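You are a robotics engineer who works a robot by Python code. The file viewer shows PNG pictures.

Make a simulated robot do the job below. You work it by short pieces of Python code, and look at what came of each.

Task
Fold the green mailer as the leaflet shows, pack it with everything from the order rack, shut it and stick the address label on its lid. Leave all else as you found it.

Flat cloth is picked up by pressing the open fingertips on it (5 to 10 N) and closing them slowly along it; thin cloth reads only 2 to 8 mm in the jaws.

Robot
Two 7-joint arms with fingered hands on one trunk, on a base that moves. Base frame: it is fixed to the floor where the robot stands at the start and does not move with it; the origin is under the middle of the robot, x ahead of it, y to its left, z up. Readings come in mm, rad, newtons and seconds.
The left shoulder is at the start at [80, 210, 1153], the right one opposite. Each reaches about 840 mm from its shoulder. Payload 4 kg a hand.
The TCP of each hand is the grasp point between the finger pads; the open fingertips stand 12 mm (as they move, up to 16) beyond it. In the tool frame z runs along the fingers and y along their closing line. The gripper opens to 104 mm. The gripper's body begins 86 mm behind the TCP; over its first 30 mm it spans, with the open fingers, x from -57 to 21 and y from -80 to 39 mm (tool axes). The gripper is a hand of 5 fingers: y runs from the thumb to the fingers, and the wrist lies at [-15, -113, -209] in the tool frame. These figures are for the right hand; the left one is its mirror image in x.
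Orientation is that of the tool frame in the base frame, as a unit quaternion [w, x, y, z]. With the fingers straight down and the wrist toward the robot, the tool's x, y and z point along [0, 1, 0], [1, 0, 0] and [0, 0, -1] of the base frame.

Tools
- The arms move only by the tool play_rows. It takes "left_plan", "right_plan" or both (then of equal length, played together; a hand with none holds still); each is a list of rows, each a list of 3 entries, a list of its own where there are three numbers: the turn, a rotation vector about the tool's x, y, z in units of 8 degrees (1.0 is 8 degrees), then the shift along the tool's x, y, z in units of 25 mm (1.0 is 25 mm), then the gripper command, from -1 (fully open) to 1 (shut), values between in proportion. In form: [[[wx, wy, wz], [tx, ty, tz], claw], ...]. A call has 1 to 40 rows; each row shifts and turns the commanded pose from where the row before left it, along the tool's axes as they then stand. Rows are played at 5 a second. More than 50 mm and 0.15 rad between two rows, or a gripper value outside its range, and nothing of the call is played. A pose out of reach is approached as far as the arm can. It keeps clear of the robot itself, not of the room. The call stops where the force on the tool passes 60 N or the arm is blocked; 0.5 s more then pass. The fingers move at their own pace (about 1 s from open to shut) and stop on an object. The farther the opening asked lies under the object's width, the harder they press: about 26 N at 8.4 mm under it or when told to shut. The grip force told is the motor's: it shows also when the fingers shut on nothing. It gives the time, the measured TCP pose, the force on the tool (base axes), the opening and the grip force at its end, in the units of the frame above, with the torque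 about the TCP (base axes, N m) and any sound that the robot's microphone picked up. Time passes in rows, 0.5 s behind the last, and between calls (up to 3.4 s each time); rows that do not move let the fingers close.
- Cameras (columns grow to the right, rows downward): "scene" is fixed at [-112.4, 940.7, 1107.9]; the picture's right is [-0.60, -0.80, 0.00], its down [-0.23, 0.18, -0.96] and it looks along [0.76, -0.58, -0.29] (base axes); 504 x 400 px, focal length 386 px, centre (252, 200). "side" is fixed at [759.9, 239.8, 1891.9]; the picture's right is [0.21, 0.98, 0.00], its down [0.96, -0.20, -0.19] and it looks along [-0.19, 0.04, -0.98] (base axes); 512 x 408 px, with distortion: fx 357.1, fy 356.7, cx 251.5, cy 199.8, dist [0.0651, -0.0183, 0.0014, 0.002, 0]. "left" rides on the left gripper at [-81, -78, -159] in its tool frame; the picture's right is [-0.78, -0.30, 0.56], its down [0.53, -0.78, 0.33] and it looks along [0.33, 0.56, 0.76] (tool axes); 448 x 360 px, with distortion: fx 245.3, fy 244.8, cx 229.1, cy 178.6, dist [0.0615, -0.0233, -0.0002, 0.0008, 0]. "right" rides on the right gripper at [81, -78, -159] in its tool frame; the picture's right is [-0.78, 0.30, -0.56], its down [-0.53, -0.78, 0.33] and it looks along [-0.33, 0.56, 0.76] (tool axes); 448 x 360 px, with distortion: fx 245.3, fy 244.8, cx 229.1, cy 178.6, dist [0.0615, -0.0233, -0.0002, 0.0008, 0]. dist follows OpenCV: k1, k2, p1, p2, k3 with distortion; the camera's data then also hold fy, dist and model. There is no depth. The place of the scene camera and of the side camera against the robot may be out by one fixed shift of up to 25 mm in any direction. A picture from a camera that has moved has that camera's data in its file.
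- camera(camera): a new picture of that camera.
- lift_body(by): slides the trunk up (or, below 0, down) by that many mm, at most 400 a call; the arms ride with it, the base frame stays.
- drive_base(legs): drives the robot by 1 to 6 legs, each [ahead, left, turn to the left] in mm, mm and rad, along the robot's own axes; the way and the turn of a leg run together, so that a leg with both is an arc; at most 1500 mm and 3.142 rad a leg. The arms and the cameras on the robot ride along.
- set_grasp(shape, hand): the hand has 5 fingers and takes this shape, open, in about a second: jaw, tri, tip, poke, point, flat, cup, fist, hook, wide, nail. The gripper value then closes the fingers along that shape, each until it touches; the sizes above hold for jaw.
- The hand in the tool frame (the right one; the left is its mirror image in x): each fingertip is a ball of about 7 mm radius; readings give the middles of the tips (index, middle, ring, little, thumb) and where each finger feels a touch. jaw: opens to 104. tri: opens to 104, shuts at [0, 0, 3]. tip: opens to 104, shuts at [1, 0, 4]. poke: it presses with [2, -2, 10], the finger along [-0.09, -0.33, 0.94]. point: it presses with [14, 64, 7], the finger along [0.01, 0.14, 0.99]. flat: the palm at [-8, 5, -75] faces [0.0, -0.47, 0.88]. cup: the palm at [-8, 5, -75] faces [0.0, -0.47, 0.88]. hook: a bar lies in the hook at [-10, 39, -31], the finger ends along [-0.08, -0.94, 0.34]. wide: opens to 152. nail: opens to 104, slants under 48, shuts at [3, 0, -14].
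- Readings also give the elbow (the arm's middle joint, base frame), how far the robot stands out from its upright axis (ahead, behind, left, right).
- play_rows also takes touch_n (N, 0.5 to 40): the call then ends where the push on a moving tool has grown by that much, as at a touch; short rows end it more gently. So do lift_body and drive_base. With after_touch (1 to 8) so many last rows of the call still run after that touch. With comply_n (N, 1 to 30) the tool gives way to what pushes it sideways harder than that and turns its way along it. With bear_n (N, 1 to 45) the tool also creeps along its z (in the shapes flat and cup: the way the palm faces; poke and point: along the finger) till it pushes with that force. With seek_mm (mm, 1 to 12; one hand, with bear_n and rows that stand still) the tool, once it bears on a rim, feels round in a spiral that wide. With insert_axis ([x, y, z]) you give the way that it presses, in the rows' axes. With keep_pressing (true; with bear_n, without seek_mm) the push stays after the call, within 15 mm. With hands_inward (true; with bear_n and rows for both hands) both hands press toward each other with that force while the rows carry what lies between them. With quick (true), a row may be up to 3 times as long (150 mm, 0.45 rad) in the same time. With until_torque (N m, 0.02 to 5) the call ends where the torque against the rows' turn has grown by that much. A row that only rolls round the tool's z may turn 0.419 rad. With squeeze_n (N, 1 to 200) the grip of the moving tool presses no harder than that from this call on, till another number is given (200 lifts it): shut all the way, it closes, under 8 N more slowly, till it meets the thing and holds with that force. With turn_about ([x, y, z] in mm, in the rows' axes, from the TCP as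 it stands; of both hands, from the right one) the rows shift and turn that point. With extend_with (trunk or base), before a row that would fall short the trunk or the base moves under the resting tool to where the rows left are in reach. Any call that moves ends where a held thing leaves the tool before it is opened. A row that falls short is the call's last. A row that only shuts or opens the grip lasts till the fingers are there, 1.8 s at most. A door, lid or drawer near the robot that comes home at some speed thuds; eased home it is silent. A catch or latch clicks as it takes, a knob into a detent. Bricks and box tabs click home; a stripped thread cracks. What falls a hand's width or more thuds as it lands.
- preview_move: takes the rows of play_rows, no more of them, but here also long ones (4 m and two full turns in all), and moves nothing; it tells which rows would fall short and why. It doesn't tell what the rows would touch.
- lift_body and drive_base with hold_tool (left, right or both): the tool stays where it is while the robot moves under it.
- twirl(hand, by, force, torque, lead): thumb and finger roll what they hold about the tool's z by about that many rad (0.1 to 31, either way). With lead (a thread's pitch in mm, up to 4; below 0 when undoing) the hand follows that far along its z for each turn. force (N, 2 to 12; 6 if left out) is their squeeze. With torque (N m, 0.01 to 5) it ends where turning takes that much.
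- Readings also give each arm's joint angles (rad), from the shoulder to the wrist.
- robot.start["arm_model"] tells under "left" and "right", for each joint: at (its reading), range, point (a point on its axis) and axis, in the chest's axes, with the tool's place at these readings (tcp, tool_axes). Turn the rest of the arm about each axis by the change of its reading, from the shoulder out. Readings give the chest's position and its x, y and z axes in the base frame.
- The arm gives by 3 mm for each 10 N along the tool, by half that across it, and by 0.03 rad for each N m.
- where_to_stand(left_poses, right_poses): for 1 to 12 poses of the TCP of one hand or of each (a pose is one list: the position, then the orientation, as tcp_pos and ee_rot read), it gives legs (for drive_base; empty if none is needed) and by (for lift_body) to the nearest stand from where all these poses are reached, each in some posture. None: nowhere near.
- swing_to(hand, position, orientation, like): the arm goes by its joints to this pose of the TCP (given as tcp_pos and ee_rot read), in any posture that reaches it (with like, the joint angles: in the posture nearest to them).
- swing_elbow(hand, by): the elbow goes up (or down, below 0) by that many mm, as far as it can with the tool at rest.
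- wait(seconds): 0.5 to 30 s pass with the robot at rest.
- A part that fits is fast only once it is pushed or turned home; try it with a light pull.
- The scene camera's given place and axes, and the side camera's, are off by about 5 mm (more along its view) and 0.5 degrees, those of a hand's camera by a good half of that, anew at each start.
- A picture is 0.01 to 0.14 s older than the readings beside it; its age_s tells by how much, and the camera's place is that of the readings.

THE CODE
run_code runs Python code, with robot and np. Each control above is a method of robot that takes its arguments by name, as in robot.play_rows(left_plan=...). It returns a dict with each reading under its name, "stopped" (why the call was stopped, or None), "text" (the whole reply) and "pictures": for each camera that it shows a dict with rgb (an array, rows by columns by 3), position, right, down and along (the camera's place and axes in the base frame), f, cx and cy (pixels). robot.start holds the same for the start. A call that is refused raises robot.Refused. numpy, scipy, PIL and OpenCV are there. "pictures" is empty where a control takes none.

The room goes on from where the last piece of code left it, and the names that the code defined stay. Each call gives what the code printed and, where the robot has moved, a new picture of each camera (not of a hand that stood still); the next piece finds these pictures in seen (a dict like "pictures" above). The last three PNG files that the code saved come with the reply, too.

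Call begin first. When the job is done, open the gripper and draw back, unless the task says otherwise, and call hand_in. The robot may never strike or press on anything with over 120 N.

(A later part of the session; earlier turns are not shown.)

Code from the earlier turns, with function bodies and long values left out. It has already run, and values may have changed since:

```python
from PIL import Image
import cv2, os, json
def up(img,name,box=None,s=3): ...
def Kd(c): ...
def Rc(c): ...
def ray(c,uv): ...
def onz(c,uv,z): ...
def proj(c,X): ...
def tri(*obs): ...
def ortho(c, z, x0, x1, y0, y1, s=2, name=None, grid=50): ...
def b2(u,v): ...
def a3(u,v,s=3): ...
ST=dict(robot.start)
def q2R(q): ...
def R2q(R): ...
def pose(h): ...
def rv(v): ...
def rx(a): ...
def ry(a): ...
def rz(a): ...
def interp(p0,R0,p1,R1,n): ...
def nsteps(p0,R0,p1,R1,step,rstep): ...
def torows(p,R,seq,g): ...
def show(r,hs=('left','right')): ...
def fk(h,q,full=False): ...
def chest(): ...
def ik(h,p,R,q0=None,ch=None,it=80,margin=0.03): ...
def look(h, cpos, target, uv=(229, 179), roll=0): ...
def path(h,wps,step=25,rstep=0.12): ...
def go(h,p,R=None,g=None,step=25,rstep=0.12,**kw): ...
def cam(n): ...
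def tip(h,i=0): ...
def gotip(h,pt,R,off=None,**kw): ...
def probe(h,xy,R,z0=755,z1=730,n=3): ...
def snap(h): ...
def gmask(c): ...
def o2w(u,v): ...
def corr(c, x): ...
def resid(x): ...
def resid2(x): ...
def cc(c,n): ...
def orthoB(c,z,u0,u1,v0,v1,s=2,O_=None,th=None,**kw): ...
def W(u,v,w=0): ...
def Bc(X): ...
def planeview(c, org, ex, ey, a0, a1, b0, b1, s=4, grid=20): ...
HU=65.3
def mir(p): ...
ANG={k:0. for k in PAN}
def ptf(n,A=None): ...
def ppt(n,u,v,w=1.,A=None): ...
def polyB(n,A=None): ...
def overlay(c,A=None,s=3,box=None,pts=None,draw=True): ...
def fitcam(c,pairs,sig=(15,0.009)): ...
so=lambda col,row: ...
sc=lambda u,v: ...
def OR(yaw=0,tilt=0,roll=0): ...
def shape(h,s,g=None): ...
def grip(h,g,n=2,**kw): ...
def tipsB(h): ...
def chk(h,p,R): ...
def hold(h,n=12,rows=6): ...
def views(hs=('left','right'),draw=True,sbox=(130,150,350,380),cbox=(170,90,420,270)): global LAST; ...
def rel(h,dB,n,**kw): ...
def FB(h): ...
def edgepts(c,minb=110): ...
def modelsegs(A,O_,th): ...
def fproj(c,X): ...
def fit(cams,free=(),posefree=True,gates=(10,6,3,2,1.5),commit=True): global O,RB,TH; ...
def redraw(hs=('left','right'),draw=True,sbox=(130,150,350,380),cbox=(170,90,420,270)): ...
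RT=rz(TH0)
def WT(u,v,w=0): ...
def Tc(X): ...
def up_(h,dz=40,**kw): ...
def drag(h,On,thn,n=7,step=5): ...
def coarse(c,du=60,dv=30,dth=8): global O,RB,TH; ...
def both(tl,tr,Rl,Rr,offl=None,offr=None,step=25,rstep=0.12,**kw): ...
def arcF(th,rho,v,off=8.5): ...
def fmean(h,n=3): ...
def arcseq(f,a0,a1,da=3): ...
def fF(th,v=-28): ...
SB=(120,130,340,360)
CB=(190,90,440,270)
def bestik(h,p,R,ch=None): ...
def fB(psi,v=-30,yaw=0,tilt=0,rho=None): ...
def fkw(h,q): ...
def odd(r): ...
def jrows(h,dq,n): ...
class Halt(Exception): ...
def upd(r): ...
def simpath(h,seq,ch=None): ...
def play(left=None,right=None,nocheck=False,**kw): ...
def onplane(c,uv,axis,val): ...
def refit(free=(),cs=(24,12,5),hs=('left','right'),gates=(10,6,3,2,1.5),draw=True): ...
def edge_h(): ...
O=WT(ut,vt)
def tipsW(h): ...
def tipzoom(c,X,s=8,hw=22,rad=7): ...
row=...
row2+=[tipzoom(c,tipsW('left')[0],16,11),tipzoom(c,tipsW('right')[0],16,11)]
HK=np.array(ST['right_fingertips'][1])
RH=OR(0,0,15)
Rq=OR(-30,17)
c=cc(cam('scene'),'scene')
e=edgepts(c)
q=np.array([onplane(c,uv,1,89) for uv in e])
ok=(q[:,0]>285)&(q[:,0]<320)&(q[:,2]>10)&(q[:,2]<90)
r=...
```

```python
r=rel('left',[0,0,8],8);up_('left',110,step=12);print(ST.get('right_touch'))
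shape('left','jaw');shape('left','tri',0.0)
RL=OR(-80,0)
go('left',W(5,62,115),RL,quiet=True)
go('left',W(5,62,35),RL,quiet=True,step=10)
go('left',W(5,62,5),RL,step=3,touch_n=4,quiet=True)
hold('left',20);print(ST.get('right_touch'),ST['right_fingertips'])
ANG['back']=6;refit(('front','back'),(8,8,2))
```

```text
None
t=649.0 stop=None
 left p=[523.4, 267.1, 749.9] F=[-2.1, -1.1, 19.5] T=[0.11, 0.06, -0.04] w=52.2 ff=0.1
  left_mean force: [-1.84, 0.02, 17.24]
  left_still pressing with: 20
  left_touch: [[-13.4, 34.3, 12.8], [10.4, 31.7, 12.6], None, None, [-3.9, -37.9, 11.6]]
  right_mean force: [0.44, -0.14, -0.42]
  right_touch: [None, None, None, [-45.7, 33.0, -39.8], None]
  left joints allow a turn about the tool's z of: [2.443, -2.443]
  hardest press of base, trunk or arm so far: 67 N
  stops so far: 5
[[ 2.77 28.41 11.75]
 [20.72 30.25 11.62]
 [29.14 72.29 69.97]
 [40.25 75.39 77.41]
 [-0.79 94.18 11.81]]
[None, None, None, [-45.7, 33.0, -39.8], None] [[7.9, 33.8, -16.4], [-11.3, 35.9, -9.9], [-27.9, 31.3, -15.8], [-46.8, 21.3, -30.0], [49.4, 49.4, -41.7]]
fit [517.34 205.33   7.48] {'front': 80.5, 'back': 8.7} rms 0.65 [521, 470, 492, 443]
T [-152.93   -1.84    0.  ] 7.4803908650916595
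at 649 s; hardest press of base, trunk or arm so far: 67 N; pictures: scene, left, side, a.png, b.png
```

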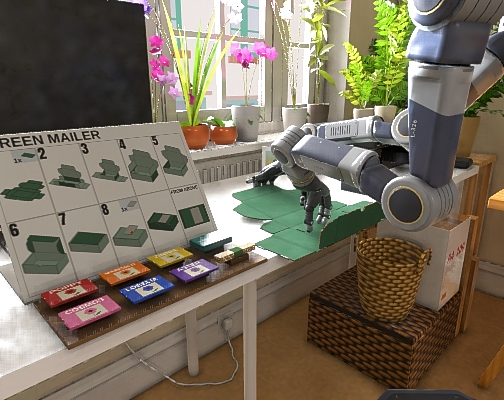

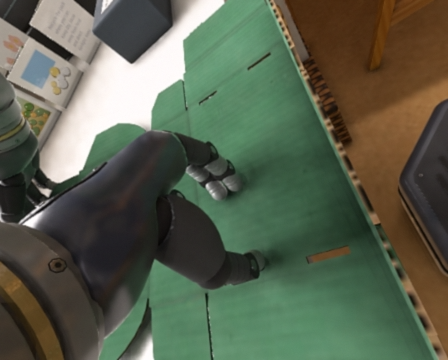

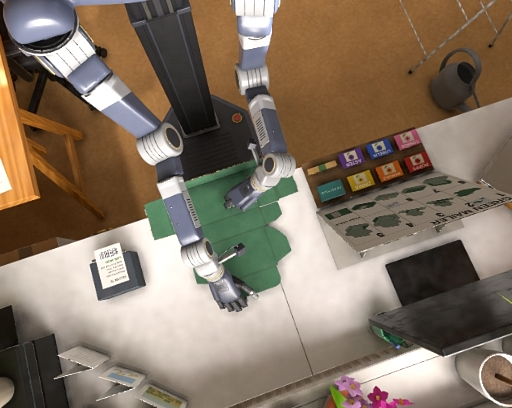

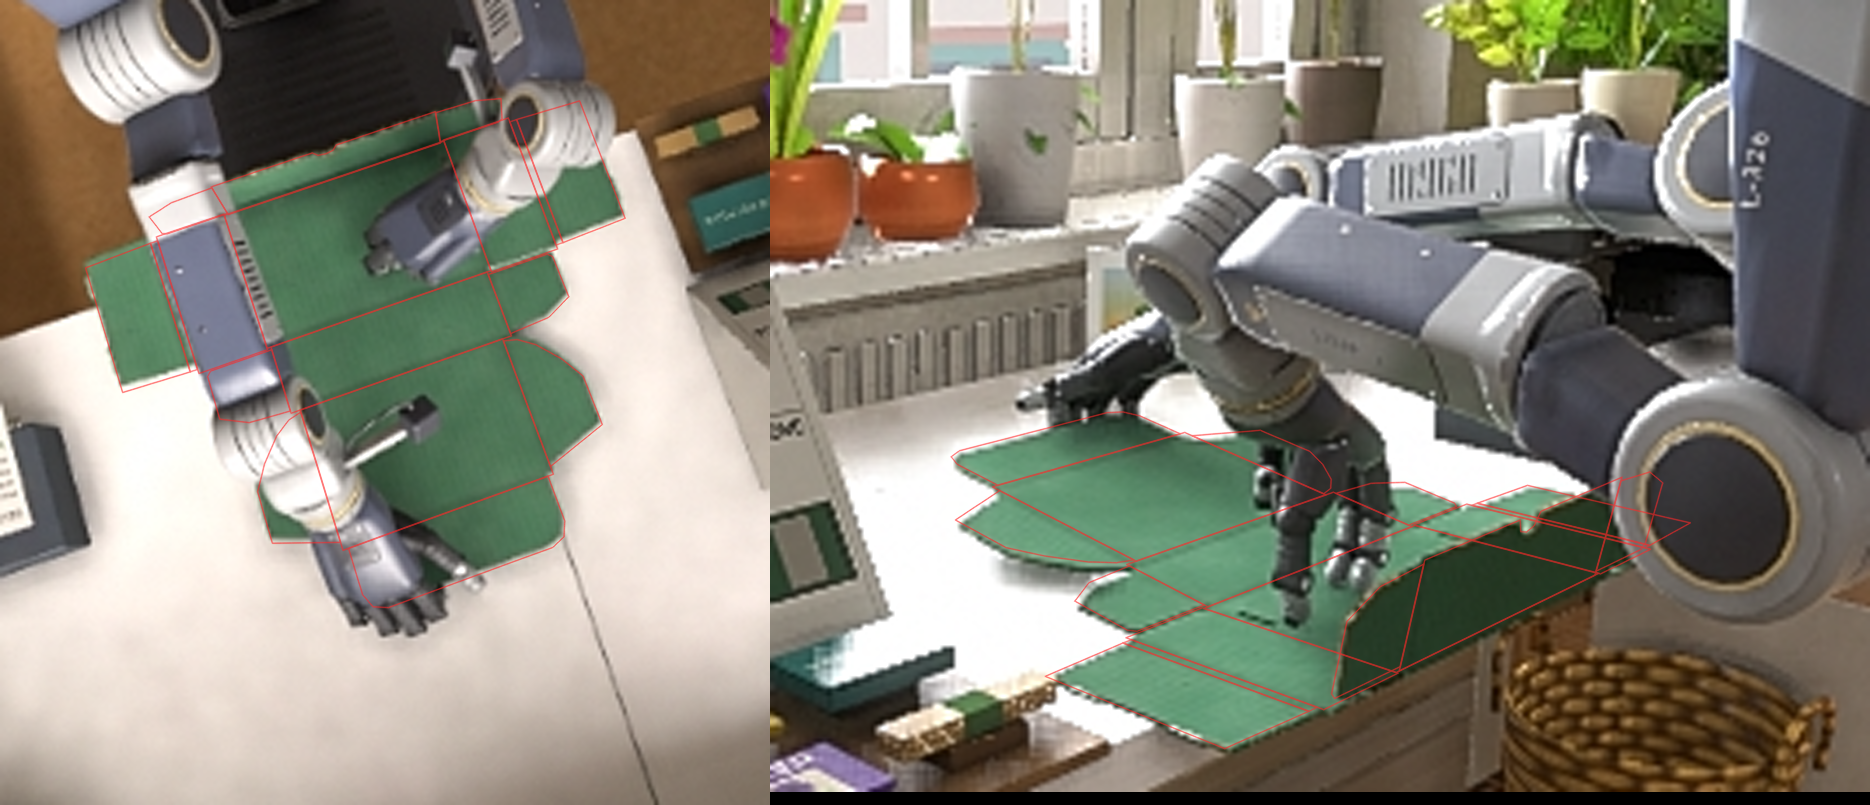

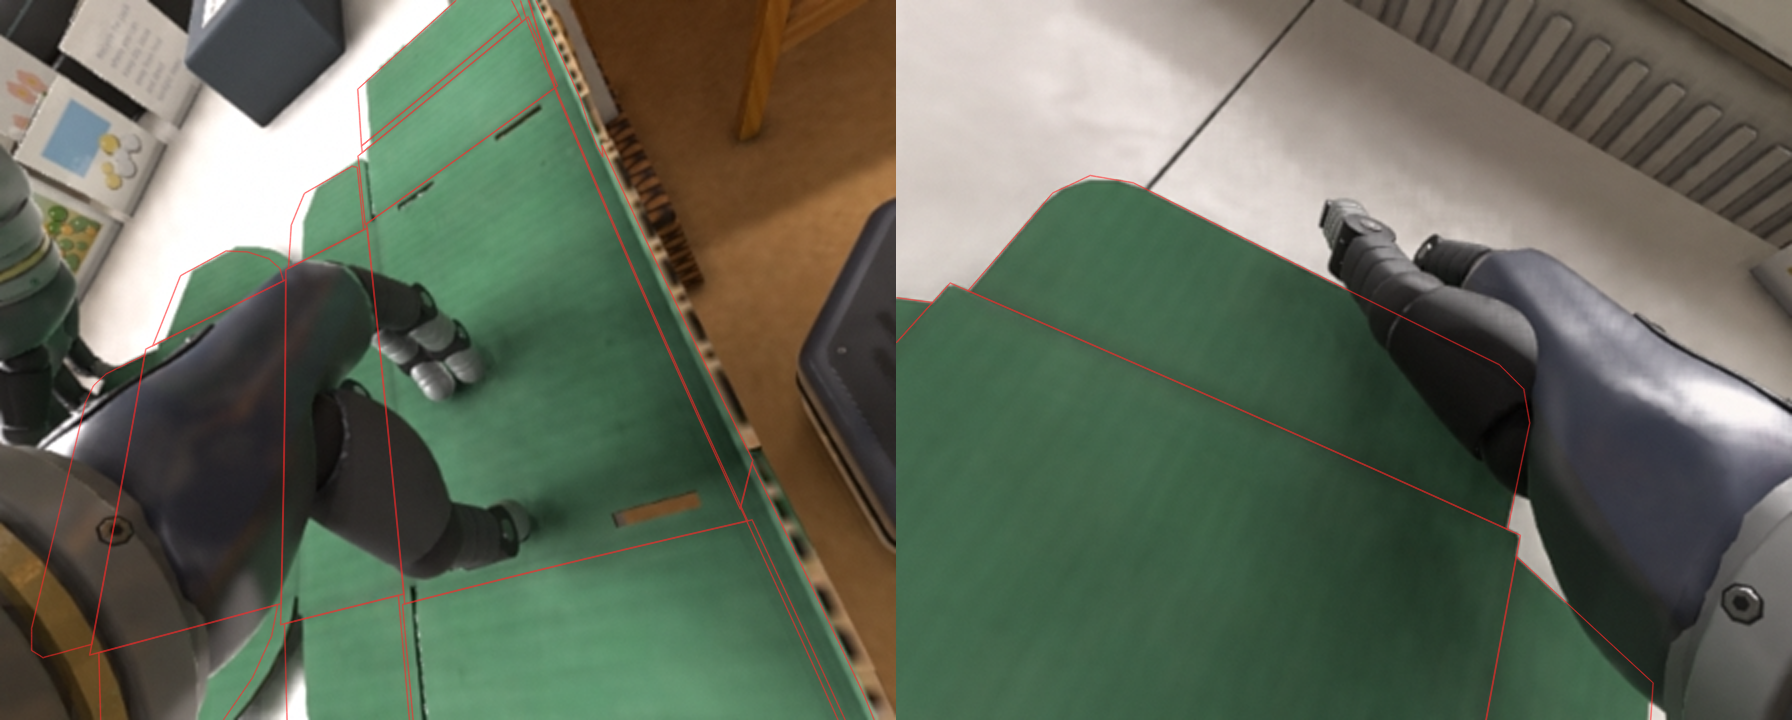

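```python
def fB(psi,v=None,yaw=0,tilt=0,roll=15,rho=None):
    t=np.radians(psi);rho=np.interp(psi,[5,45],[240,232]) if rho is None else rho;off=8.5;R=OR(yaw,tilt,roll)
    v=np.interp(psi,[5,30],[-45,-32]) if v is None else v
    return (W(HU+rho*np.cos(t)+off*np.sin(t),v,1+rho*np.sin(t)-off*np.cos(t))-R@HK,R)
print(tipsB('right')[1],Bc(fB(5.5)[0]+RH@HK))
a=5.5
for b in(14,25,40,55,66):
    r=play(right=arcseq(fB,a,b,2),quiet=True);a=b
    print(b,r['stopped'],tipsB('right')[1],fmean('right'),ST.get('right_touch'),FB('left'))
    if not ST.get('right_touch'): break
ANG.update(back=a-8,lid=12,tuck=4);refit(('back','lid','tuck'),None,gates=(25,15,10,6,3,2))
```

```text
[304.62 -47.66  14.54] [304.81 -45.05  15.53]
14 None [294.19 -43.13  50.58] [ 2.21 -2.51 -0.09] [None, None, None, [-46.0, 35.0, -43.6], None] [-3.75  1.4  20.5 ]
25 None [280.24 -34.39  92.75] [ 0.52 -0.31 -0.74] [None, None, None, [-48.5, 35.2, -47.9], None] [ 0.91 -1.53 20.3 ]
40 None [245.8  -31.47 144.8 ] [ 0.62 -0.08 -1.12] [None, None, None, [-45.6, 17.3, -33.9], None] [ 1.01 -1.54 18.5 ]
55 None [201.04 -33.02 186.54] [ 1.04  0.17 -0.96] [None, None, None, [-46.2, 16.1, -33.4], None] [ 0.63  0.93 18.3 ]
66 None [163.28 -31.59 210.93] [ 0.84  0.26 -0.87] [None, None, None, [-45.5, 16.9, -32.5], None] [-0.09  1.63 20.3 ]
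fit [520.09 207.56   8.44] {'back': 64.3, 'lid': 10.2, 'tuck': -3.1} rms 0.93 [420, 572, 631, 603]
T [-149.92    0.03    0.  ] 8.437503529937816
at 664 s; hardest press of base, trunk or arm so far: 67 N; pictures: scene, right, side, a.png, b.png
```

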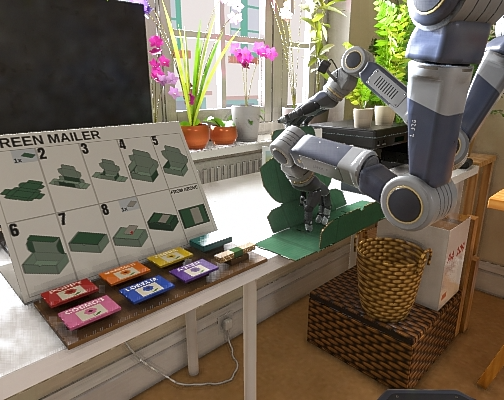

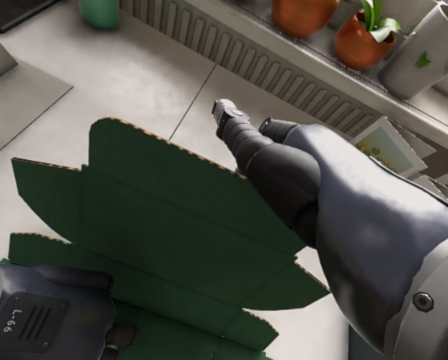

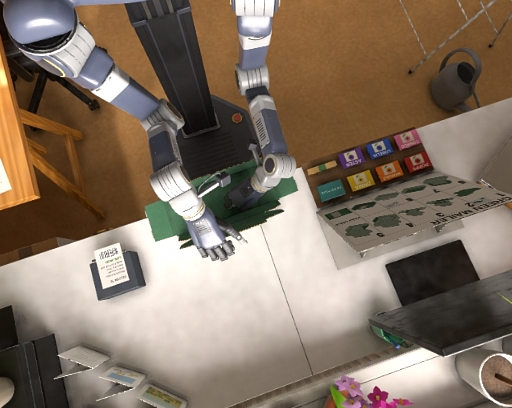

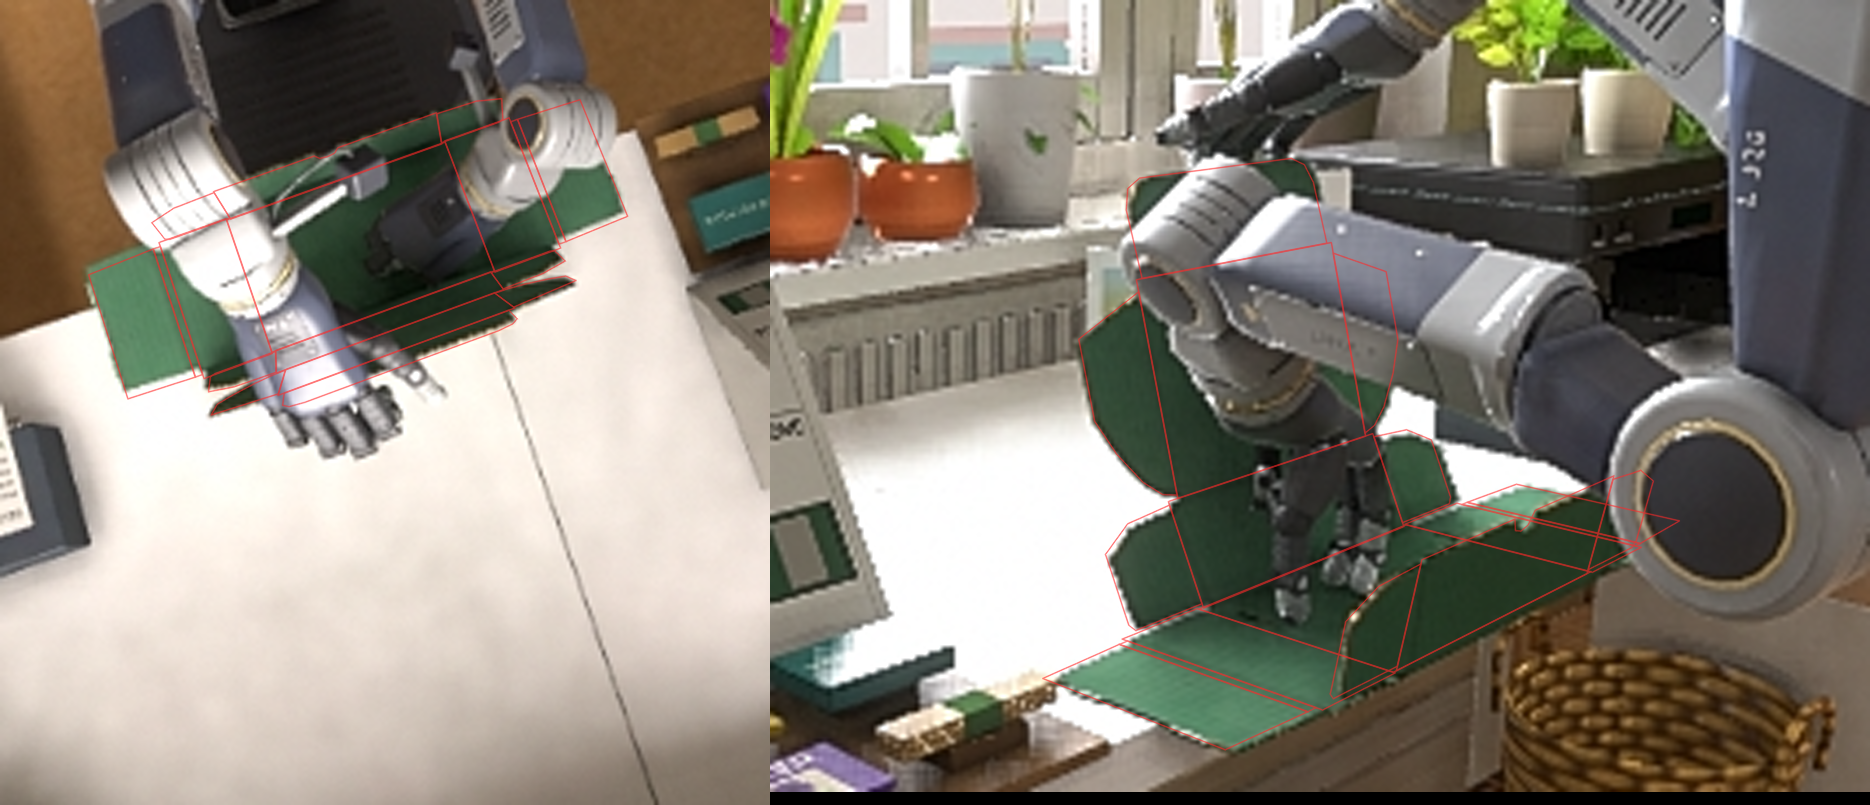

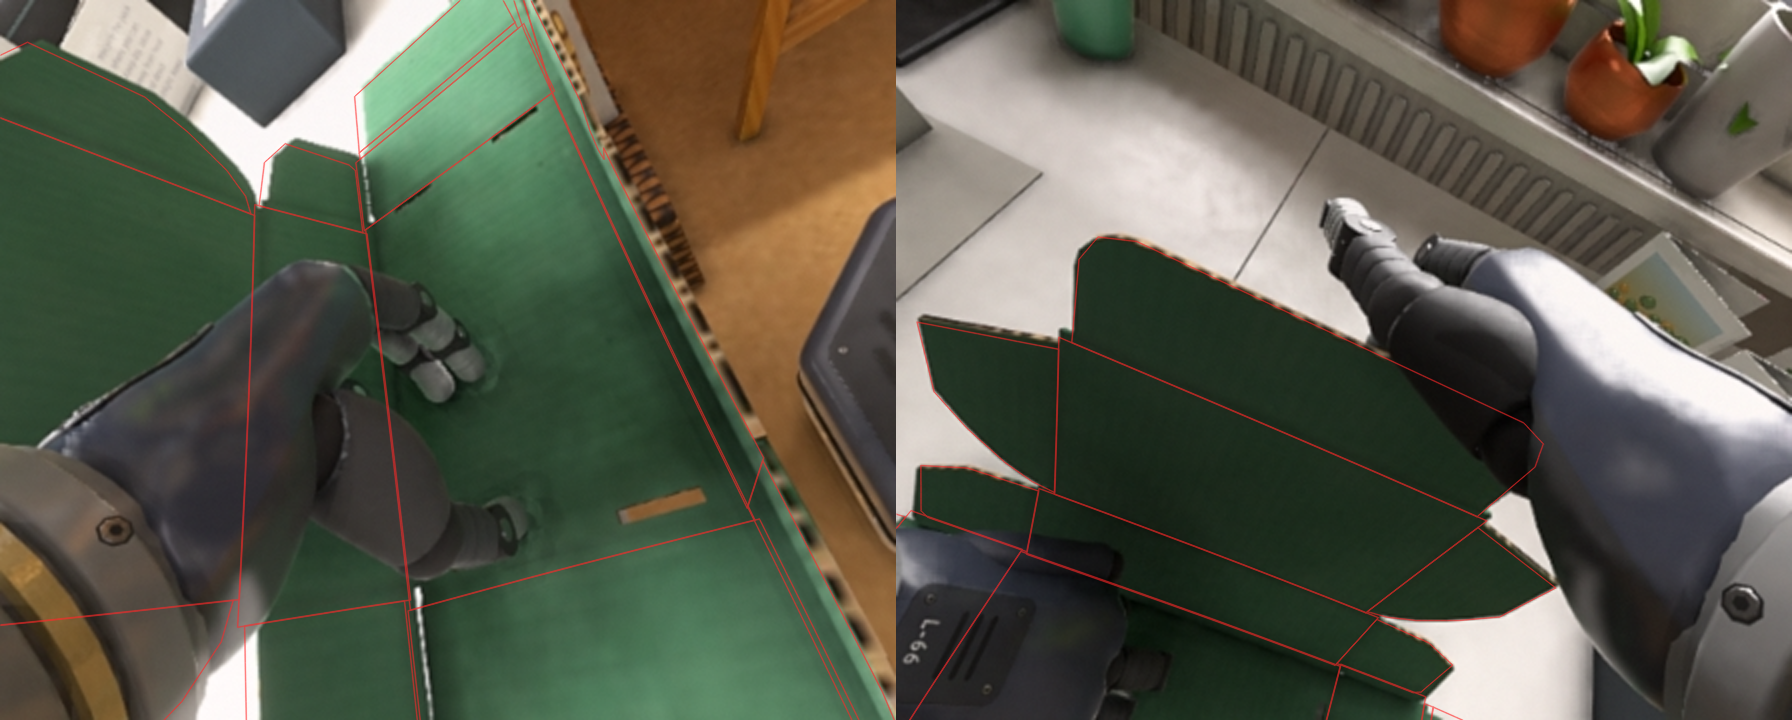

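```python
r=play(right=arcseq(fB,66,30,3),quiet=True);print(ST.get('right_touch'))
ANG.update(back=36,lid=2,tuck=0);refit(('back','lid','tuck'),None,gates=(25,15,10,6,3,2))
def fB2(psi,Y=40,T=0):
    return fB(psi,v=-25,yaw=np.interp(psi,[70,130],[0,Y]),tilt=np.interp(psi,[30,80,140],[0,15,T]),roll=np.interp(psi,[70,130],[15,5]),rho=np.interp(psi,[70,120],[232,222]))
for u in(-600,-650):
  for z in(470,520):
    for Y,T in((20,0),(45,0),(45,10),(70,0)):
        ch=(WT(u,0,z),RT);j6,mg,er,q=simpath('right',arcseq(lambda a:fB2(a,Y,T),30,142,4),ch=ch)
        ql,e1,_=ik('left',W(24,212,12),OR(-20,0),ch=ch)
        print(u,z,Y,T,'j6 %.2f mg %.2f er %.1f'%(j6,mg,er),q,round(e1,1))
```

```text
None
fit [520.43 206.22   8.38] {'back': 33.0, 'lid': 4.5, 'tuck': -5.7} rms 0.88 [533, 512, 671, 512]
T [-149.75   -1.34    0.  ] 8.375626535376897
-600 470 20 0 j6 -0.99 mg 0.28 er 0.1 [-1.19 -0.24  0.46  2.28 -0.07 -1.44  0.42] 0.0
-600 470 45 0 j6 -0.99 mg 0.33 er 0.1 [-0.93 -0.17  0.57  2.24  0.41 -1.5  -0.29] 0.0
-600 470 45 10 j6 -0.99 mg 0.32 er 0.1 [-0.9  -0.4   0.53  2.25  0.56 -1.14 -0.34] 0.0
-600 470 70 0 j6 -0.99 mg 0.04 er 0.1 [-0.71  0.07  0.6   2.06  0.6  -1.84 -0.87] 0.0
-600 520 20 0 j6 -0.85 mg 0.39 er 0.1 [-1.18 -0.35  0.4   2.17 -0.09 -1.23  0.51] 0.0
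-600 520 45 0 j6 -0.85 mg 0.44 er 0.1 [-0.95 -0.3   0.52  2.12  0.43 -1.27 -0.29] 0.0
-600 520 45 10 j6 -0.85 mg 0.45 er 0.1 [-0.92 -0.47  0.48  2.11  0.57 -0.93 -0.38] 0.0
-600 520 70 0 j6 -0.85 mg 0.23 er 0.1 [-0.74 -0.05  0.59  1.96  0.63 -1.64 -0.93] 0.0
-650 470 20 0 j6 -0.84 mg 0.41 er 0.2 [-1.1  -0.06  0.56  2.16 -0.01 -1.46  0.21] 0.0
-650 470 45 0 j6 -0.84 mg 0.31 er 0.2 [-0.84  0.04  0.62  2.09  0.38 -1.59 -0.45] 0.0
-650 470 45 10 j6 -0.84 mg 0.46 er 0.2 [-0.84 -0.16  0.62  2.11  0.57 -1.3  -0.49] 0.0
-650 470 70 0 j6 -0.84 mg 0.04 er 0.2 [-0.6   0.25  0.57  1.89  0.52 -1.89 -0.96] 0.0
-650 520 20 0 j6 -0.67 mg 0.31 er 0.3 [-1.11 -0.18  0.52  2.05  0.01 -1.25  0.28] 0.0
-650 520 45 0 j6 -0.67 mg 0.31 er 0.3 [-0.85 -0.08  0.58  1.98  0.42 -1.38 -0.46] 0.0
-650 520 45 10 j6 -0.67 mg 0.31 er 0.3 [-0.84 -0.25  0.57  1.99  0.61 -1.09 -0.54] 0.0
-650 520 70 0 j6 -0.67 mg 0.20 er 0.3 [-0.61  0.14  0.56  1.8   0.56 -1.71 -1.03] 0.0
at 667 s; hardest press of base, trunk or arm so far: 67 N; pictures: scene, right, side, a.png, b.png
```

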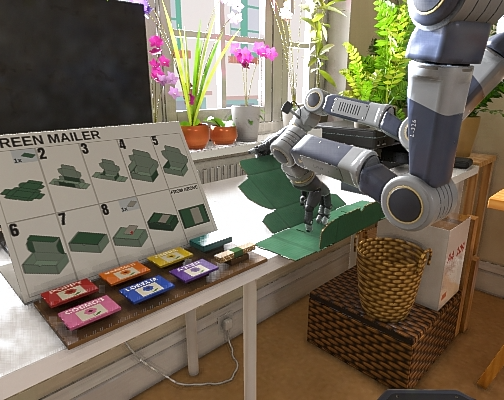

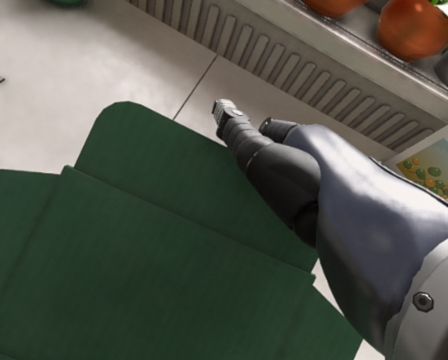

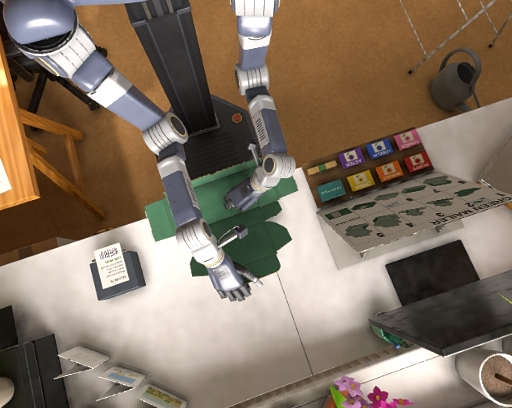

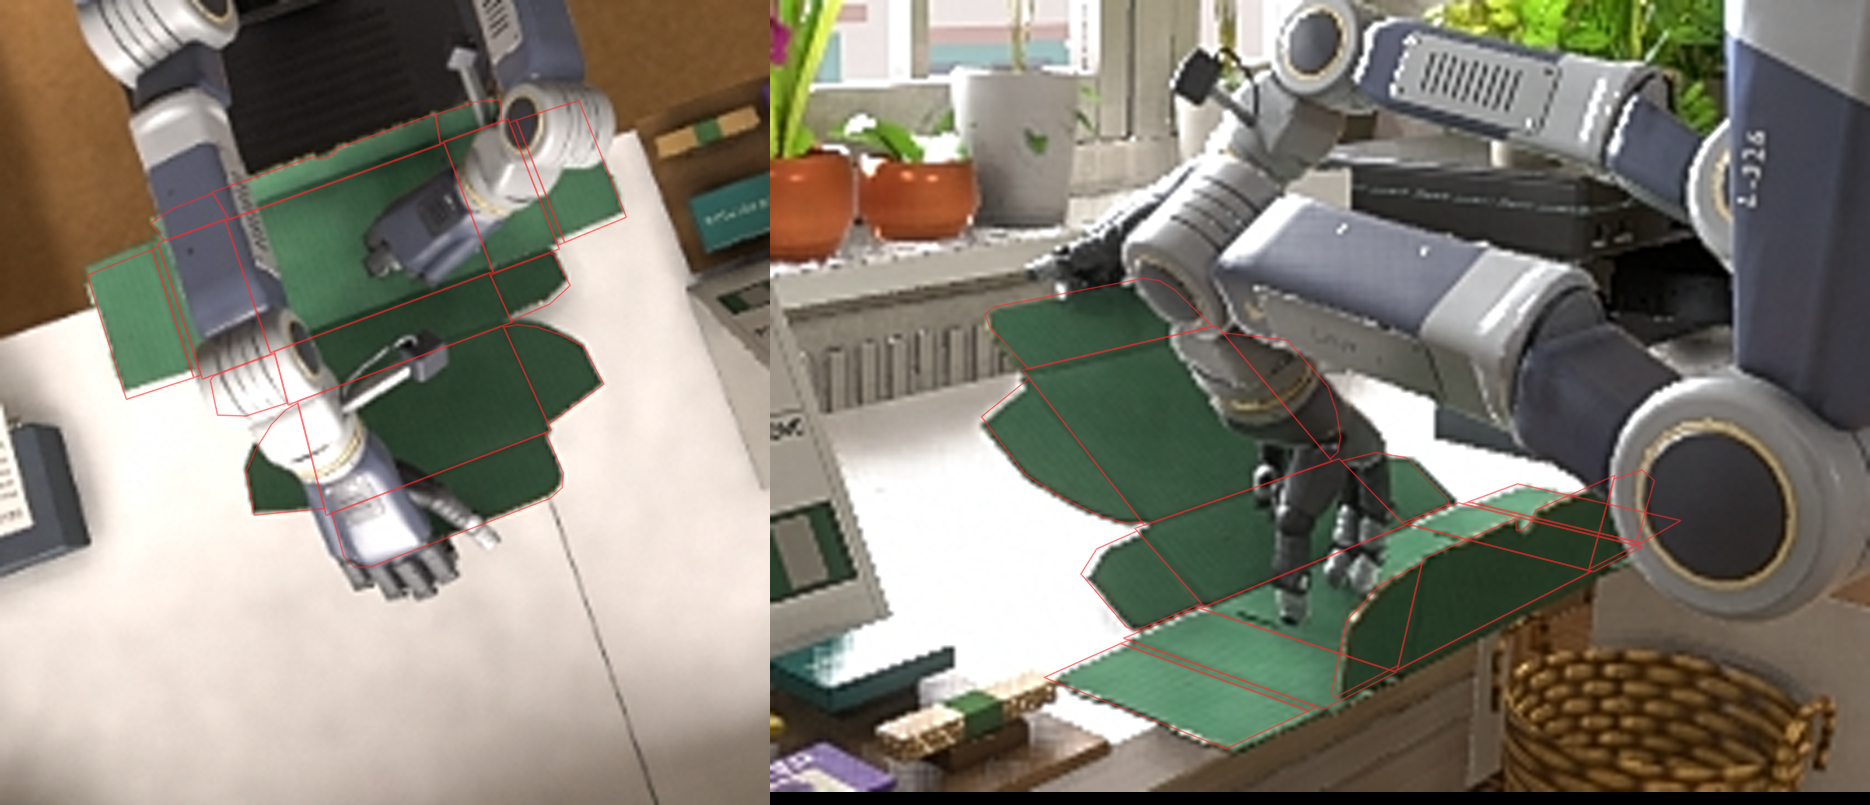

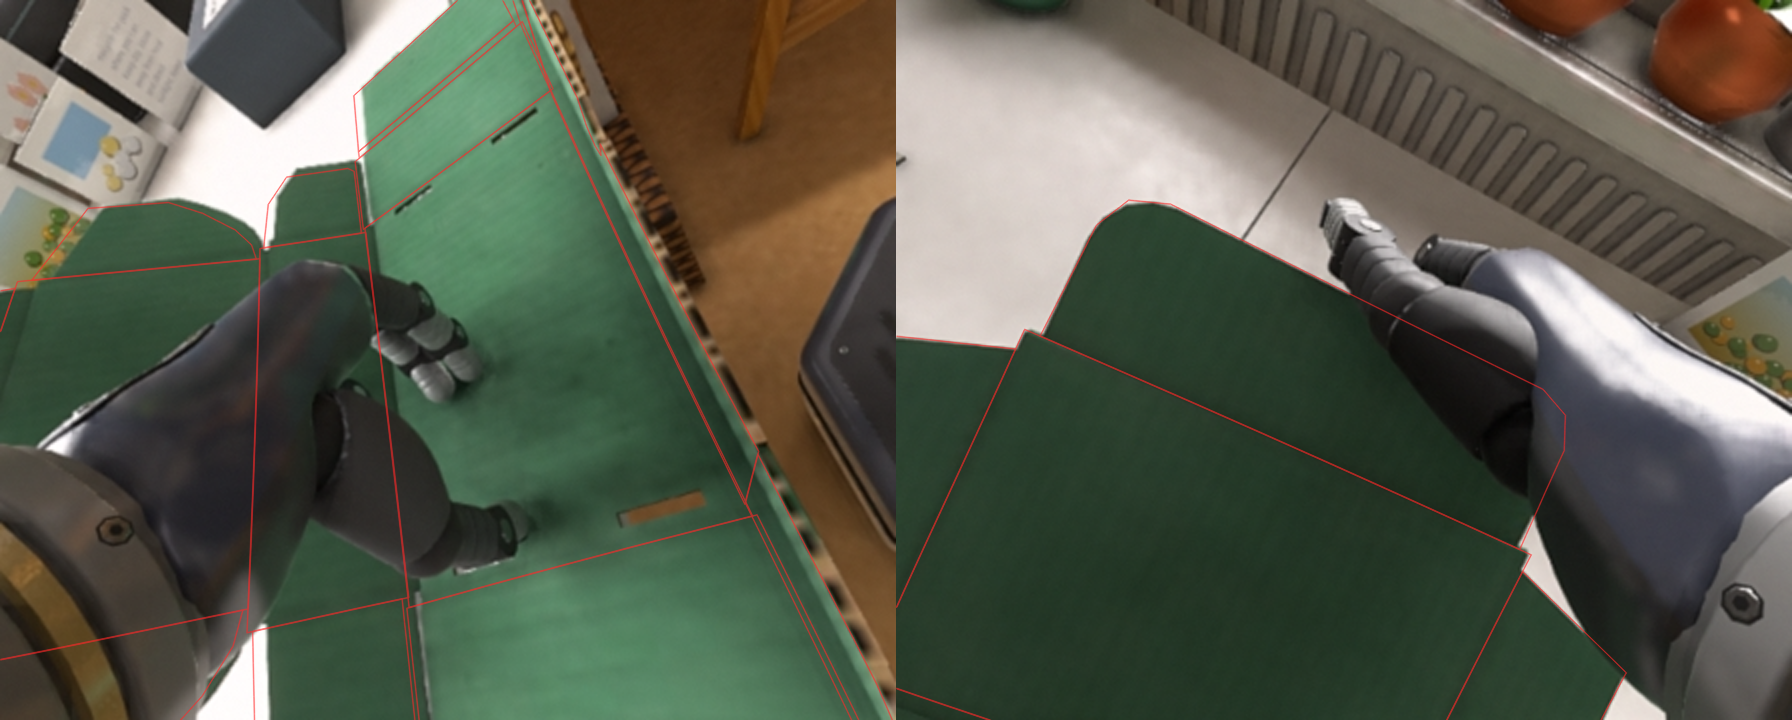

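```python
go('right',*fB(27,rho=262),quiet=True,step=6)
up_('left',100,step=12)
go('left',W(0,200,110),OR(-20,0),quiet=True)
r=upd(robot.drive_base(legs=[[-75,0,0]],hold_tool='both'));r=upd(robot.lift_body(by=30,hold_tool='both'));print(Tc(ST['chest position']))
grip('left',0.2)
refit(('back','lid','tuck'),None)
go('left',W(23,211,35),OR(-20,0),quiet=True)
go('left',W(23,211,5),OR(-20,0),step=3,touch_n=4,quiet=True)
hold('left',22)
go('right',*fB(27,rho=262,v=-25),quiet=True,step=6)
go('right',*fB2(28,40,8),quiet=True,step=4);print(ST.get('right_touch'))
a=28
for b in(45,70,90):
    r=play(right=arcseq(lambda x:fB2(x,40,8),a,b,2.5),quiet=True);a=b
    print(b,r['stopped'],tipsB('right')[1],fmean('right'),ST.get('right_touch'),FB('left'))
    if not ST.get('right_touch'): break
ANG.update(back=a-3,lid=10,tuck=0);refit(('back','lid','tuck'),None,gates=(25,15,10,6,3,2))
```

```text
[-616.91    3.21  501.5 ]
fit [520.45 206.25   8.53] {'back': 32.4, 'lid': 2.5, 'tuck': -1.7} rms 0.67 [493, 539, 454, 531]
T [-149.73   -1.31    0.  ] 8.527560467890167
t=682.7 stop=None
 left p=[514.6, 417.9, 749.0] F=[-3.2, 1.5, 21.8] T=[-0.05, 0.36, 0.01] w=41.7 ff=0.2
  left_mean force: [-2.22, 0.94, 18.55]
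  left_still pressing with: 22
  left_touch: [[-12.0, 26.9, 11.7], [13.1, 25.8, 11.9], None, None, [-3.4, -35.2, 12.3]]
  right_mean force: [0.05, -0.07, 0.06]
  left joints allow a turn about the tool's z of: [2.618, -3.316]
  hardest press of base, trunk or arm so far: 67 N
  stops so far: 5
[[ 48.02 191.8   11.37]
 [ 53.65 210.07  10.9 ]
 [ 27.15 235.65  69.  ]
 [ 29.96 246.84  76.42]
 [ -3.33 220.39  11.19]]
[None, None, None, [-50.2, 34.1, -56.0], None]
45 None [230.44 -23.8  156.93] [ 0.38  0.02 -0.27] [None, None, None, [-46.0, 17.6, -34.5], None] [ 2.77  0.29 20.5 ]
70 None [149.68 -26.21 216.55] [ 0.77 -0.16 -0.67] [None, None, None, [-46.3, 17.2, -32.8], None] [-1.83  0.58 24.6 ]
90 None [ 69.86 -26.04 230.93] [ 0.77  0.51 -0.02] [[10.1, 27.4, -16.5], None, None, None, None] [-1.48  0.93 22.3 ]
fit [516.62 207.12   6.99] {'back': 88.1, 'lid': 5.3, 'tuck': -8.2} rms 0.94 [403, 397, 515, 531]
T [-153.42    0.02    0.  ] 6.986872111339487
at 695 s; hardest press of base, trunk or arm so far: 67 N; pictures: scene, right, left, side, a.png, b.png
```

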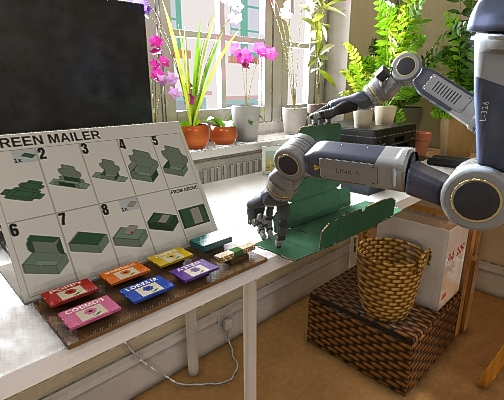

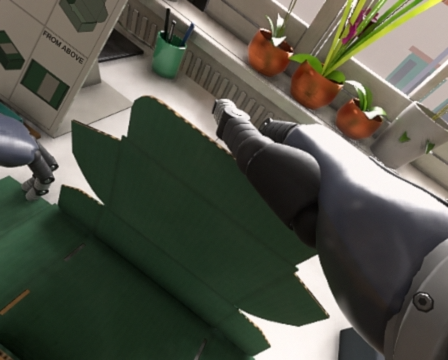

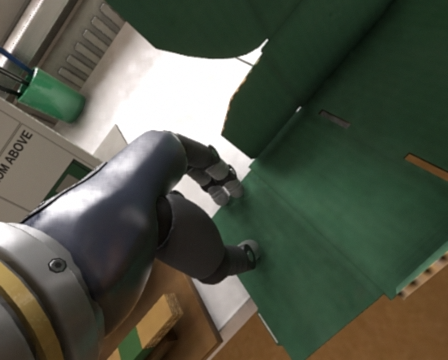

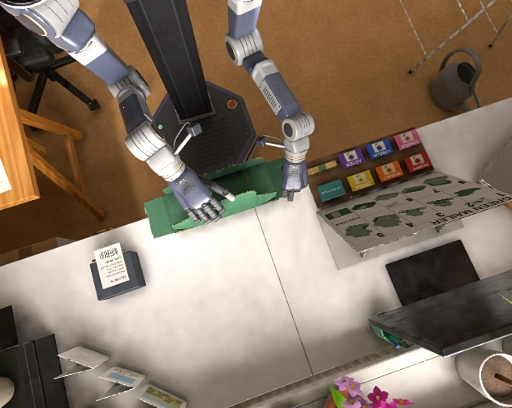

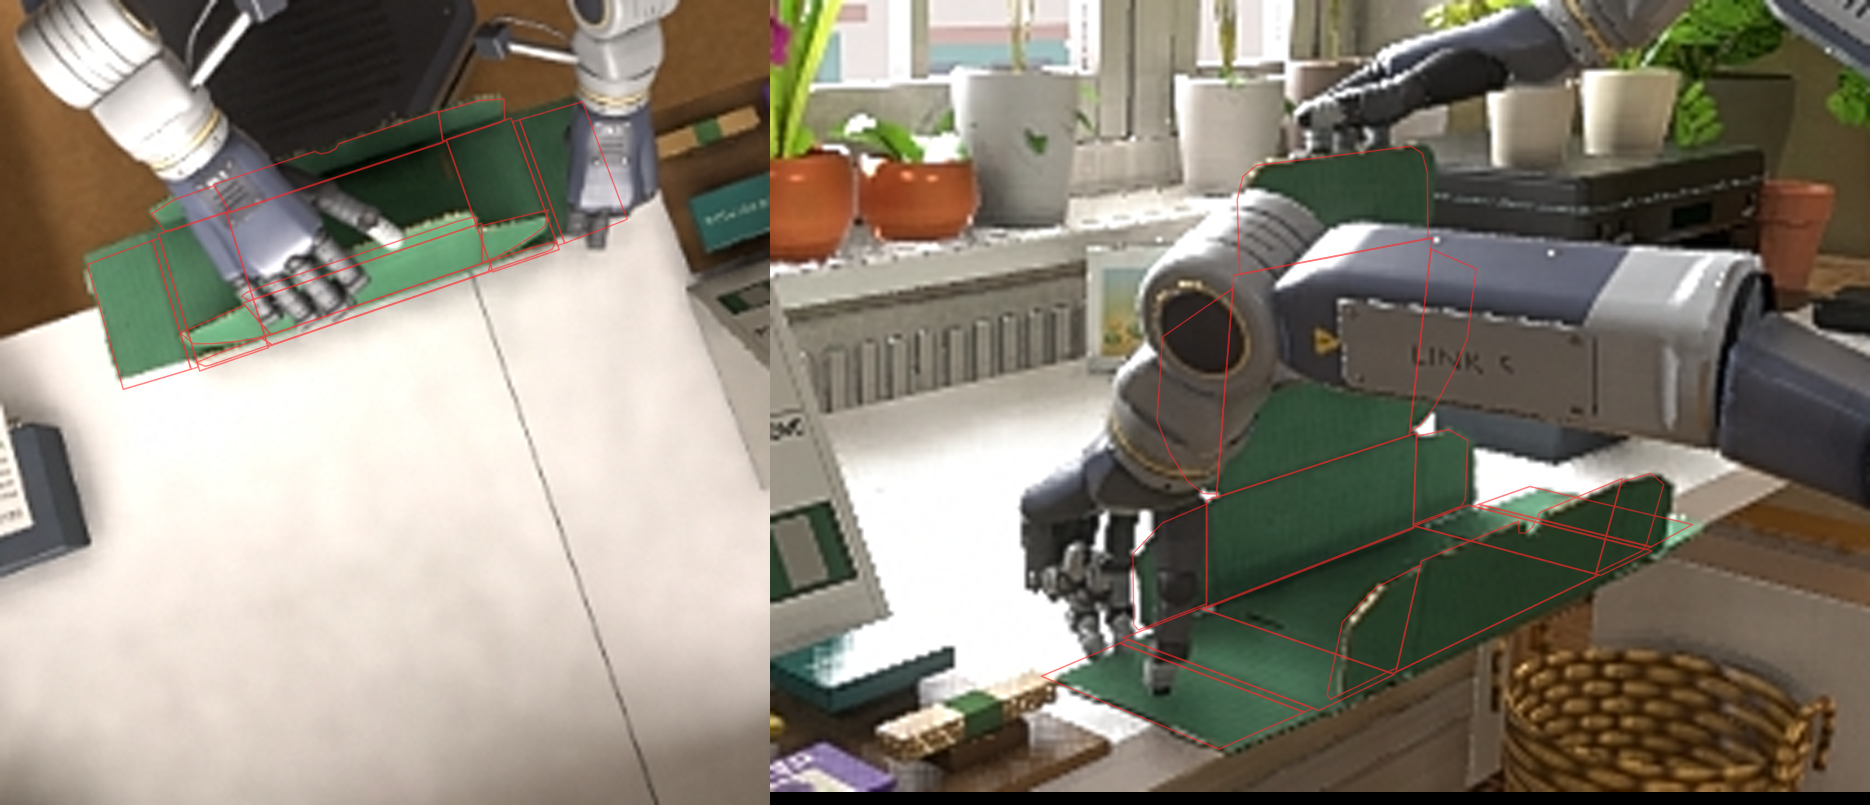

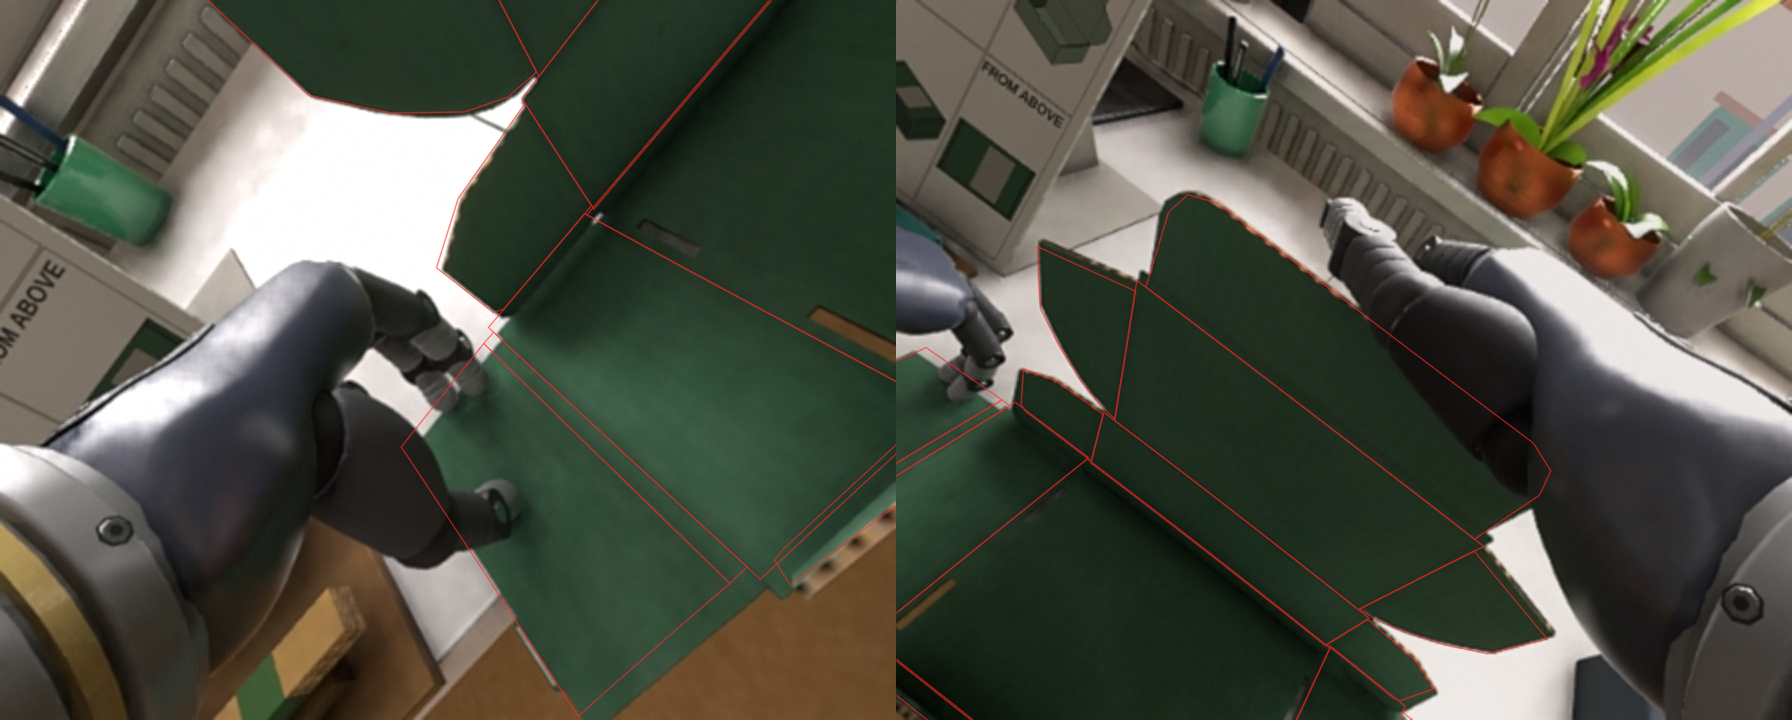

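```python
f2=lambda x:fB2(x,40,8)
r=play(right=arcseq(f2,90,50,3),quiet=True);print(ST.get('right_touch'))
up_('left',12,step=4)
refit(('back','lid','tuck'),None,gates=(30,20,10,6,3,2)) if False else None
views(draw=False);ANG.update(back=55,lid=2,tuck=0);fit(list(LAST.values()),('back','lid','tuck'),gates=(25,15,10,6,3,2));print(Tc(O))
go('left',W(16,209,24),OR(-20,0),quiet=True)
go('left',W(16,209,5),OR(-20,0),step=3,touch_n=4,quiet=True)
hold('left',26)
a=50
for b in(90,110,125):
    r=play(right=arcseq(f2,a,b,2.5),quiet=True);a=b
    print(b,r['stopped'],tipsB('right')[1],fmean('right'),ST.get('right_touch'),FB('left'))
    if not ST.get('right_touch'): break
ANG.update(back=a-5,lid=10,tuck=0);refit(('back','lid','tuck'),None,gates=(25,15,10,6,3,2))
```

```text
None
fit [516.52 206.7    7.07] {'back': 56.6, 'lid': -3.6, 'tuck': -1.0} rms 0.94 [499, 544, 328, 511]
[-153.57   -0.38    0.  ]
t=703.7 stop=None
 left p=[509.3, 415.1, 751.0] F=[-5.1, 0.0, 28.2] T=[0.0, 0.48, 0.01] w=42.9 ff=0.0
  left_mean force: [-2.44, 0.29, 21.69]
  left_still pressing with: 26
  left_touch: [[-12.0, 28.3, 11.7], [11.9, 25.3, 12.9], None, None, [-3.8, -35.6, 12.6]]
  right_mean force: [0.14, -0.02, -0.11]
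  left joints allow a turn about the tool's z of: [2.618, -3.316]
  hardest press of base, trunk or arm so far: 67 N
  stops so far: 5
[[ 41.24 189.72  12.78]
 [ 47.67 205.79  12.15]
 [ 20.39 232.2   72.07]
 [ 24.03 243.76  78.75]
 [-10.89 218.19  13.64]]
90 None [ 73.48 -25.43 230.06] [ 0.75  0.13 -0.25] [[10.6, 27.1, -17.6], None, None, None, None] [ 8.02 -2.81 26.3 ]
110 None [ -6.51 -27.26 213.85] [0.6  0.09 0.16] [[11.1, 28.8, -9.2], None, None, None, None] [ 5.27 -1.36 27.7 ]
125 None [-57.95 -28.24 187.89] [0.7  0.3  0.51] [[12.4, 28.9, -9.3], None, None, None, None] [ 4.42 -2.56 25.9 ]
fit [507.09 205.68   5.26] {'back': 119.7, 'lid': 11.0, 'tuck': -15.2} rms 0.87 [352, 354, 228, 248]
T [-163.05   -0.25    0.  ] 5.255141164495751
at 715 s; hardest press of base, trunk or arm so far: 67 N; pictures: scene, right, left, side, a.png, b.png
```

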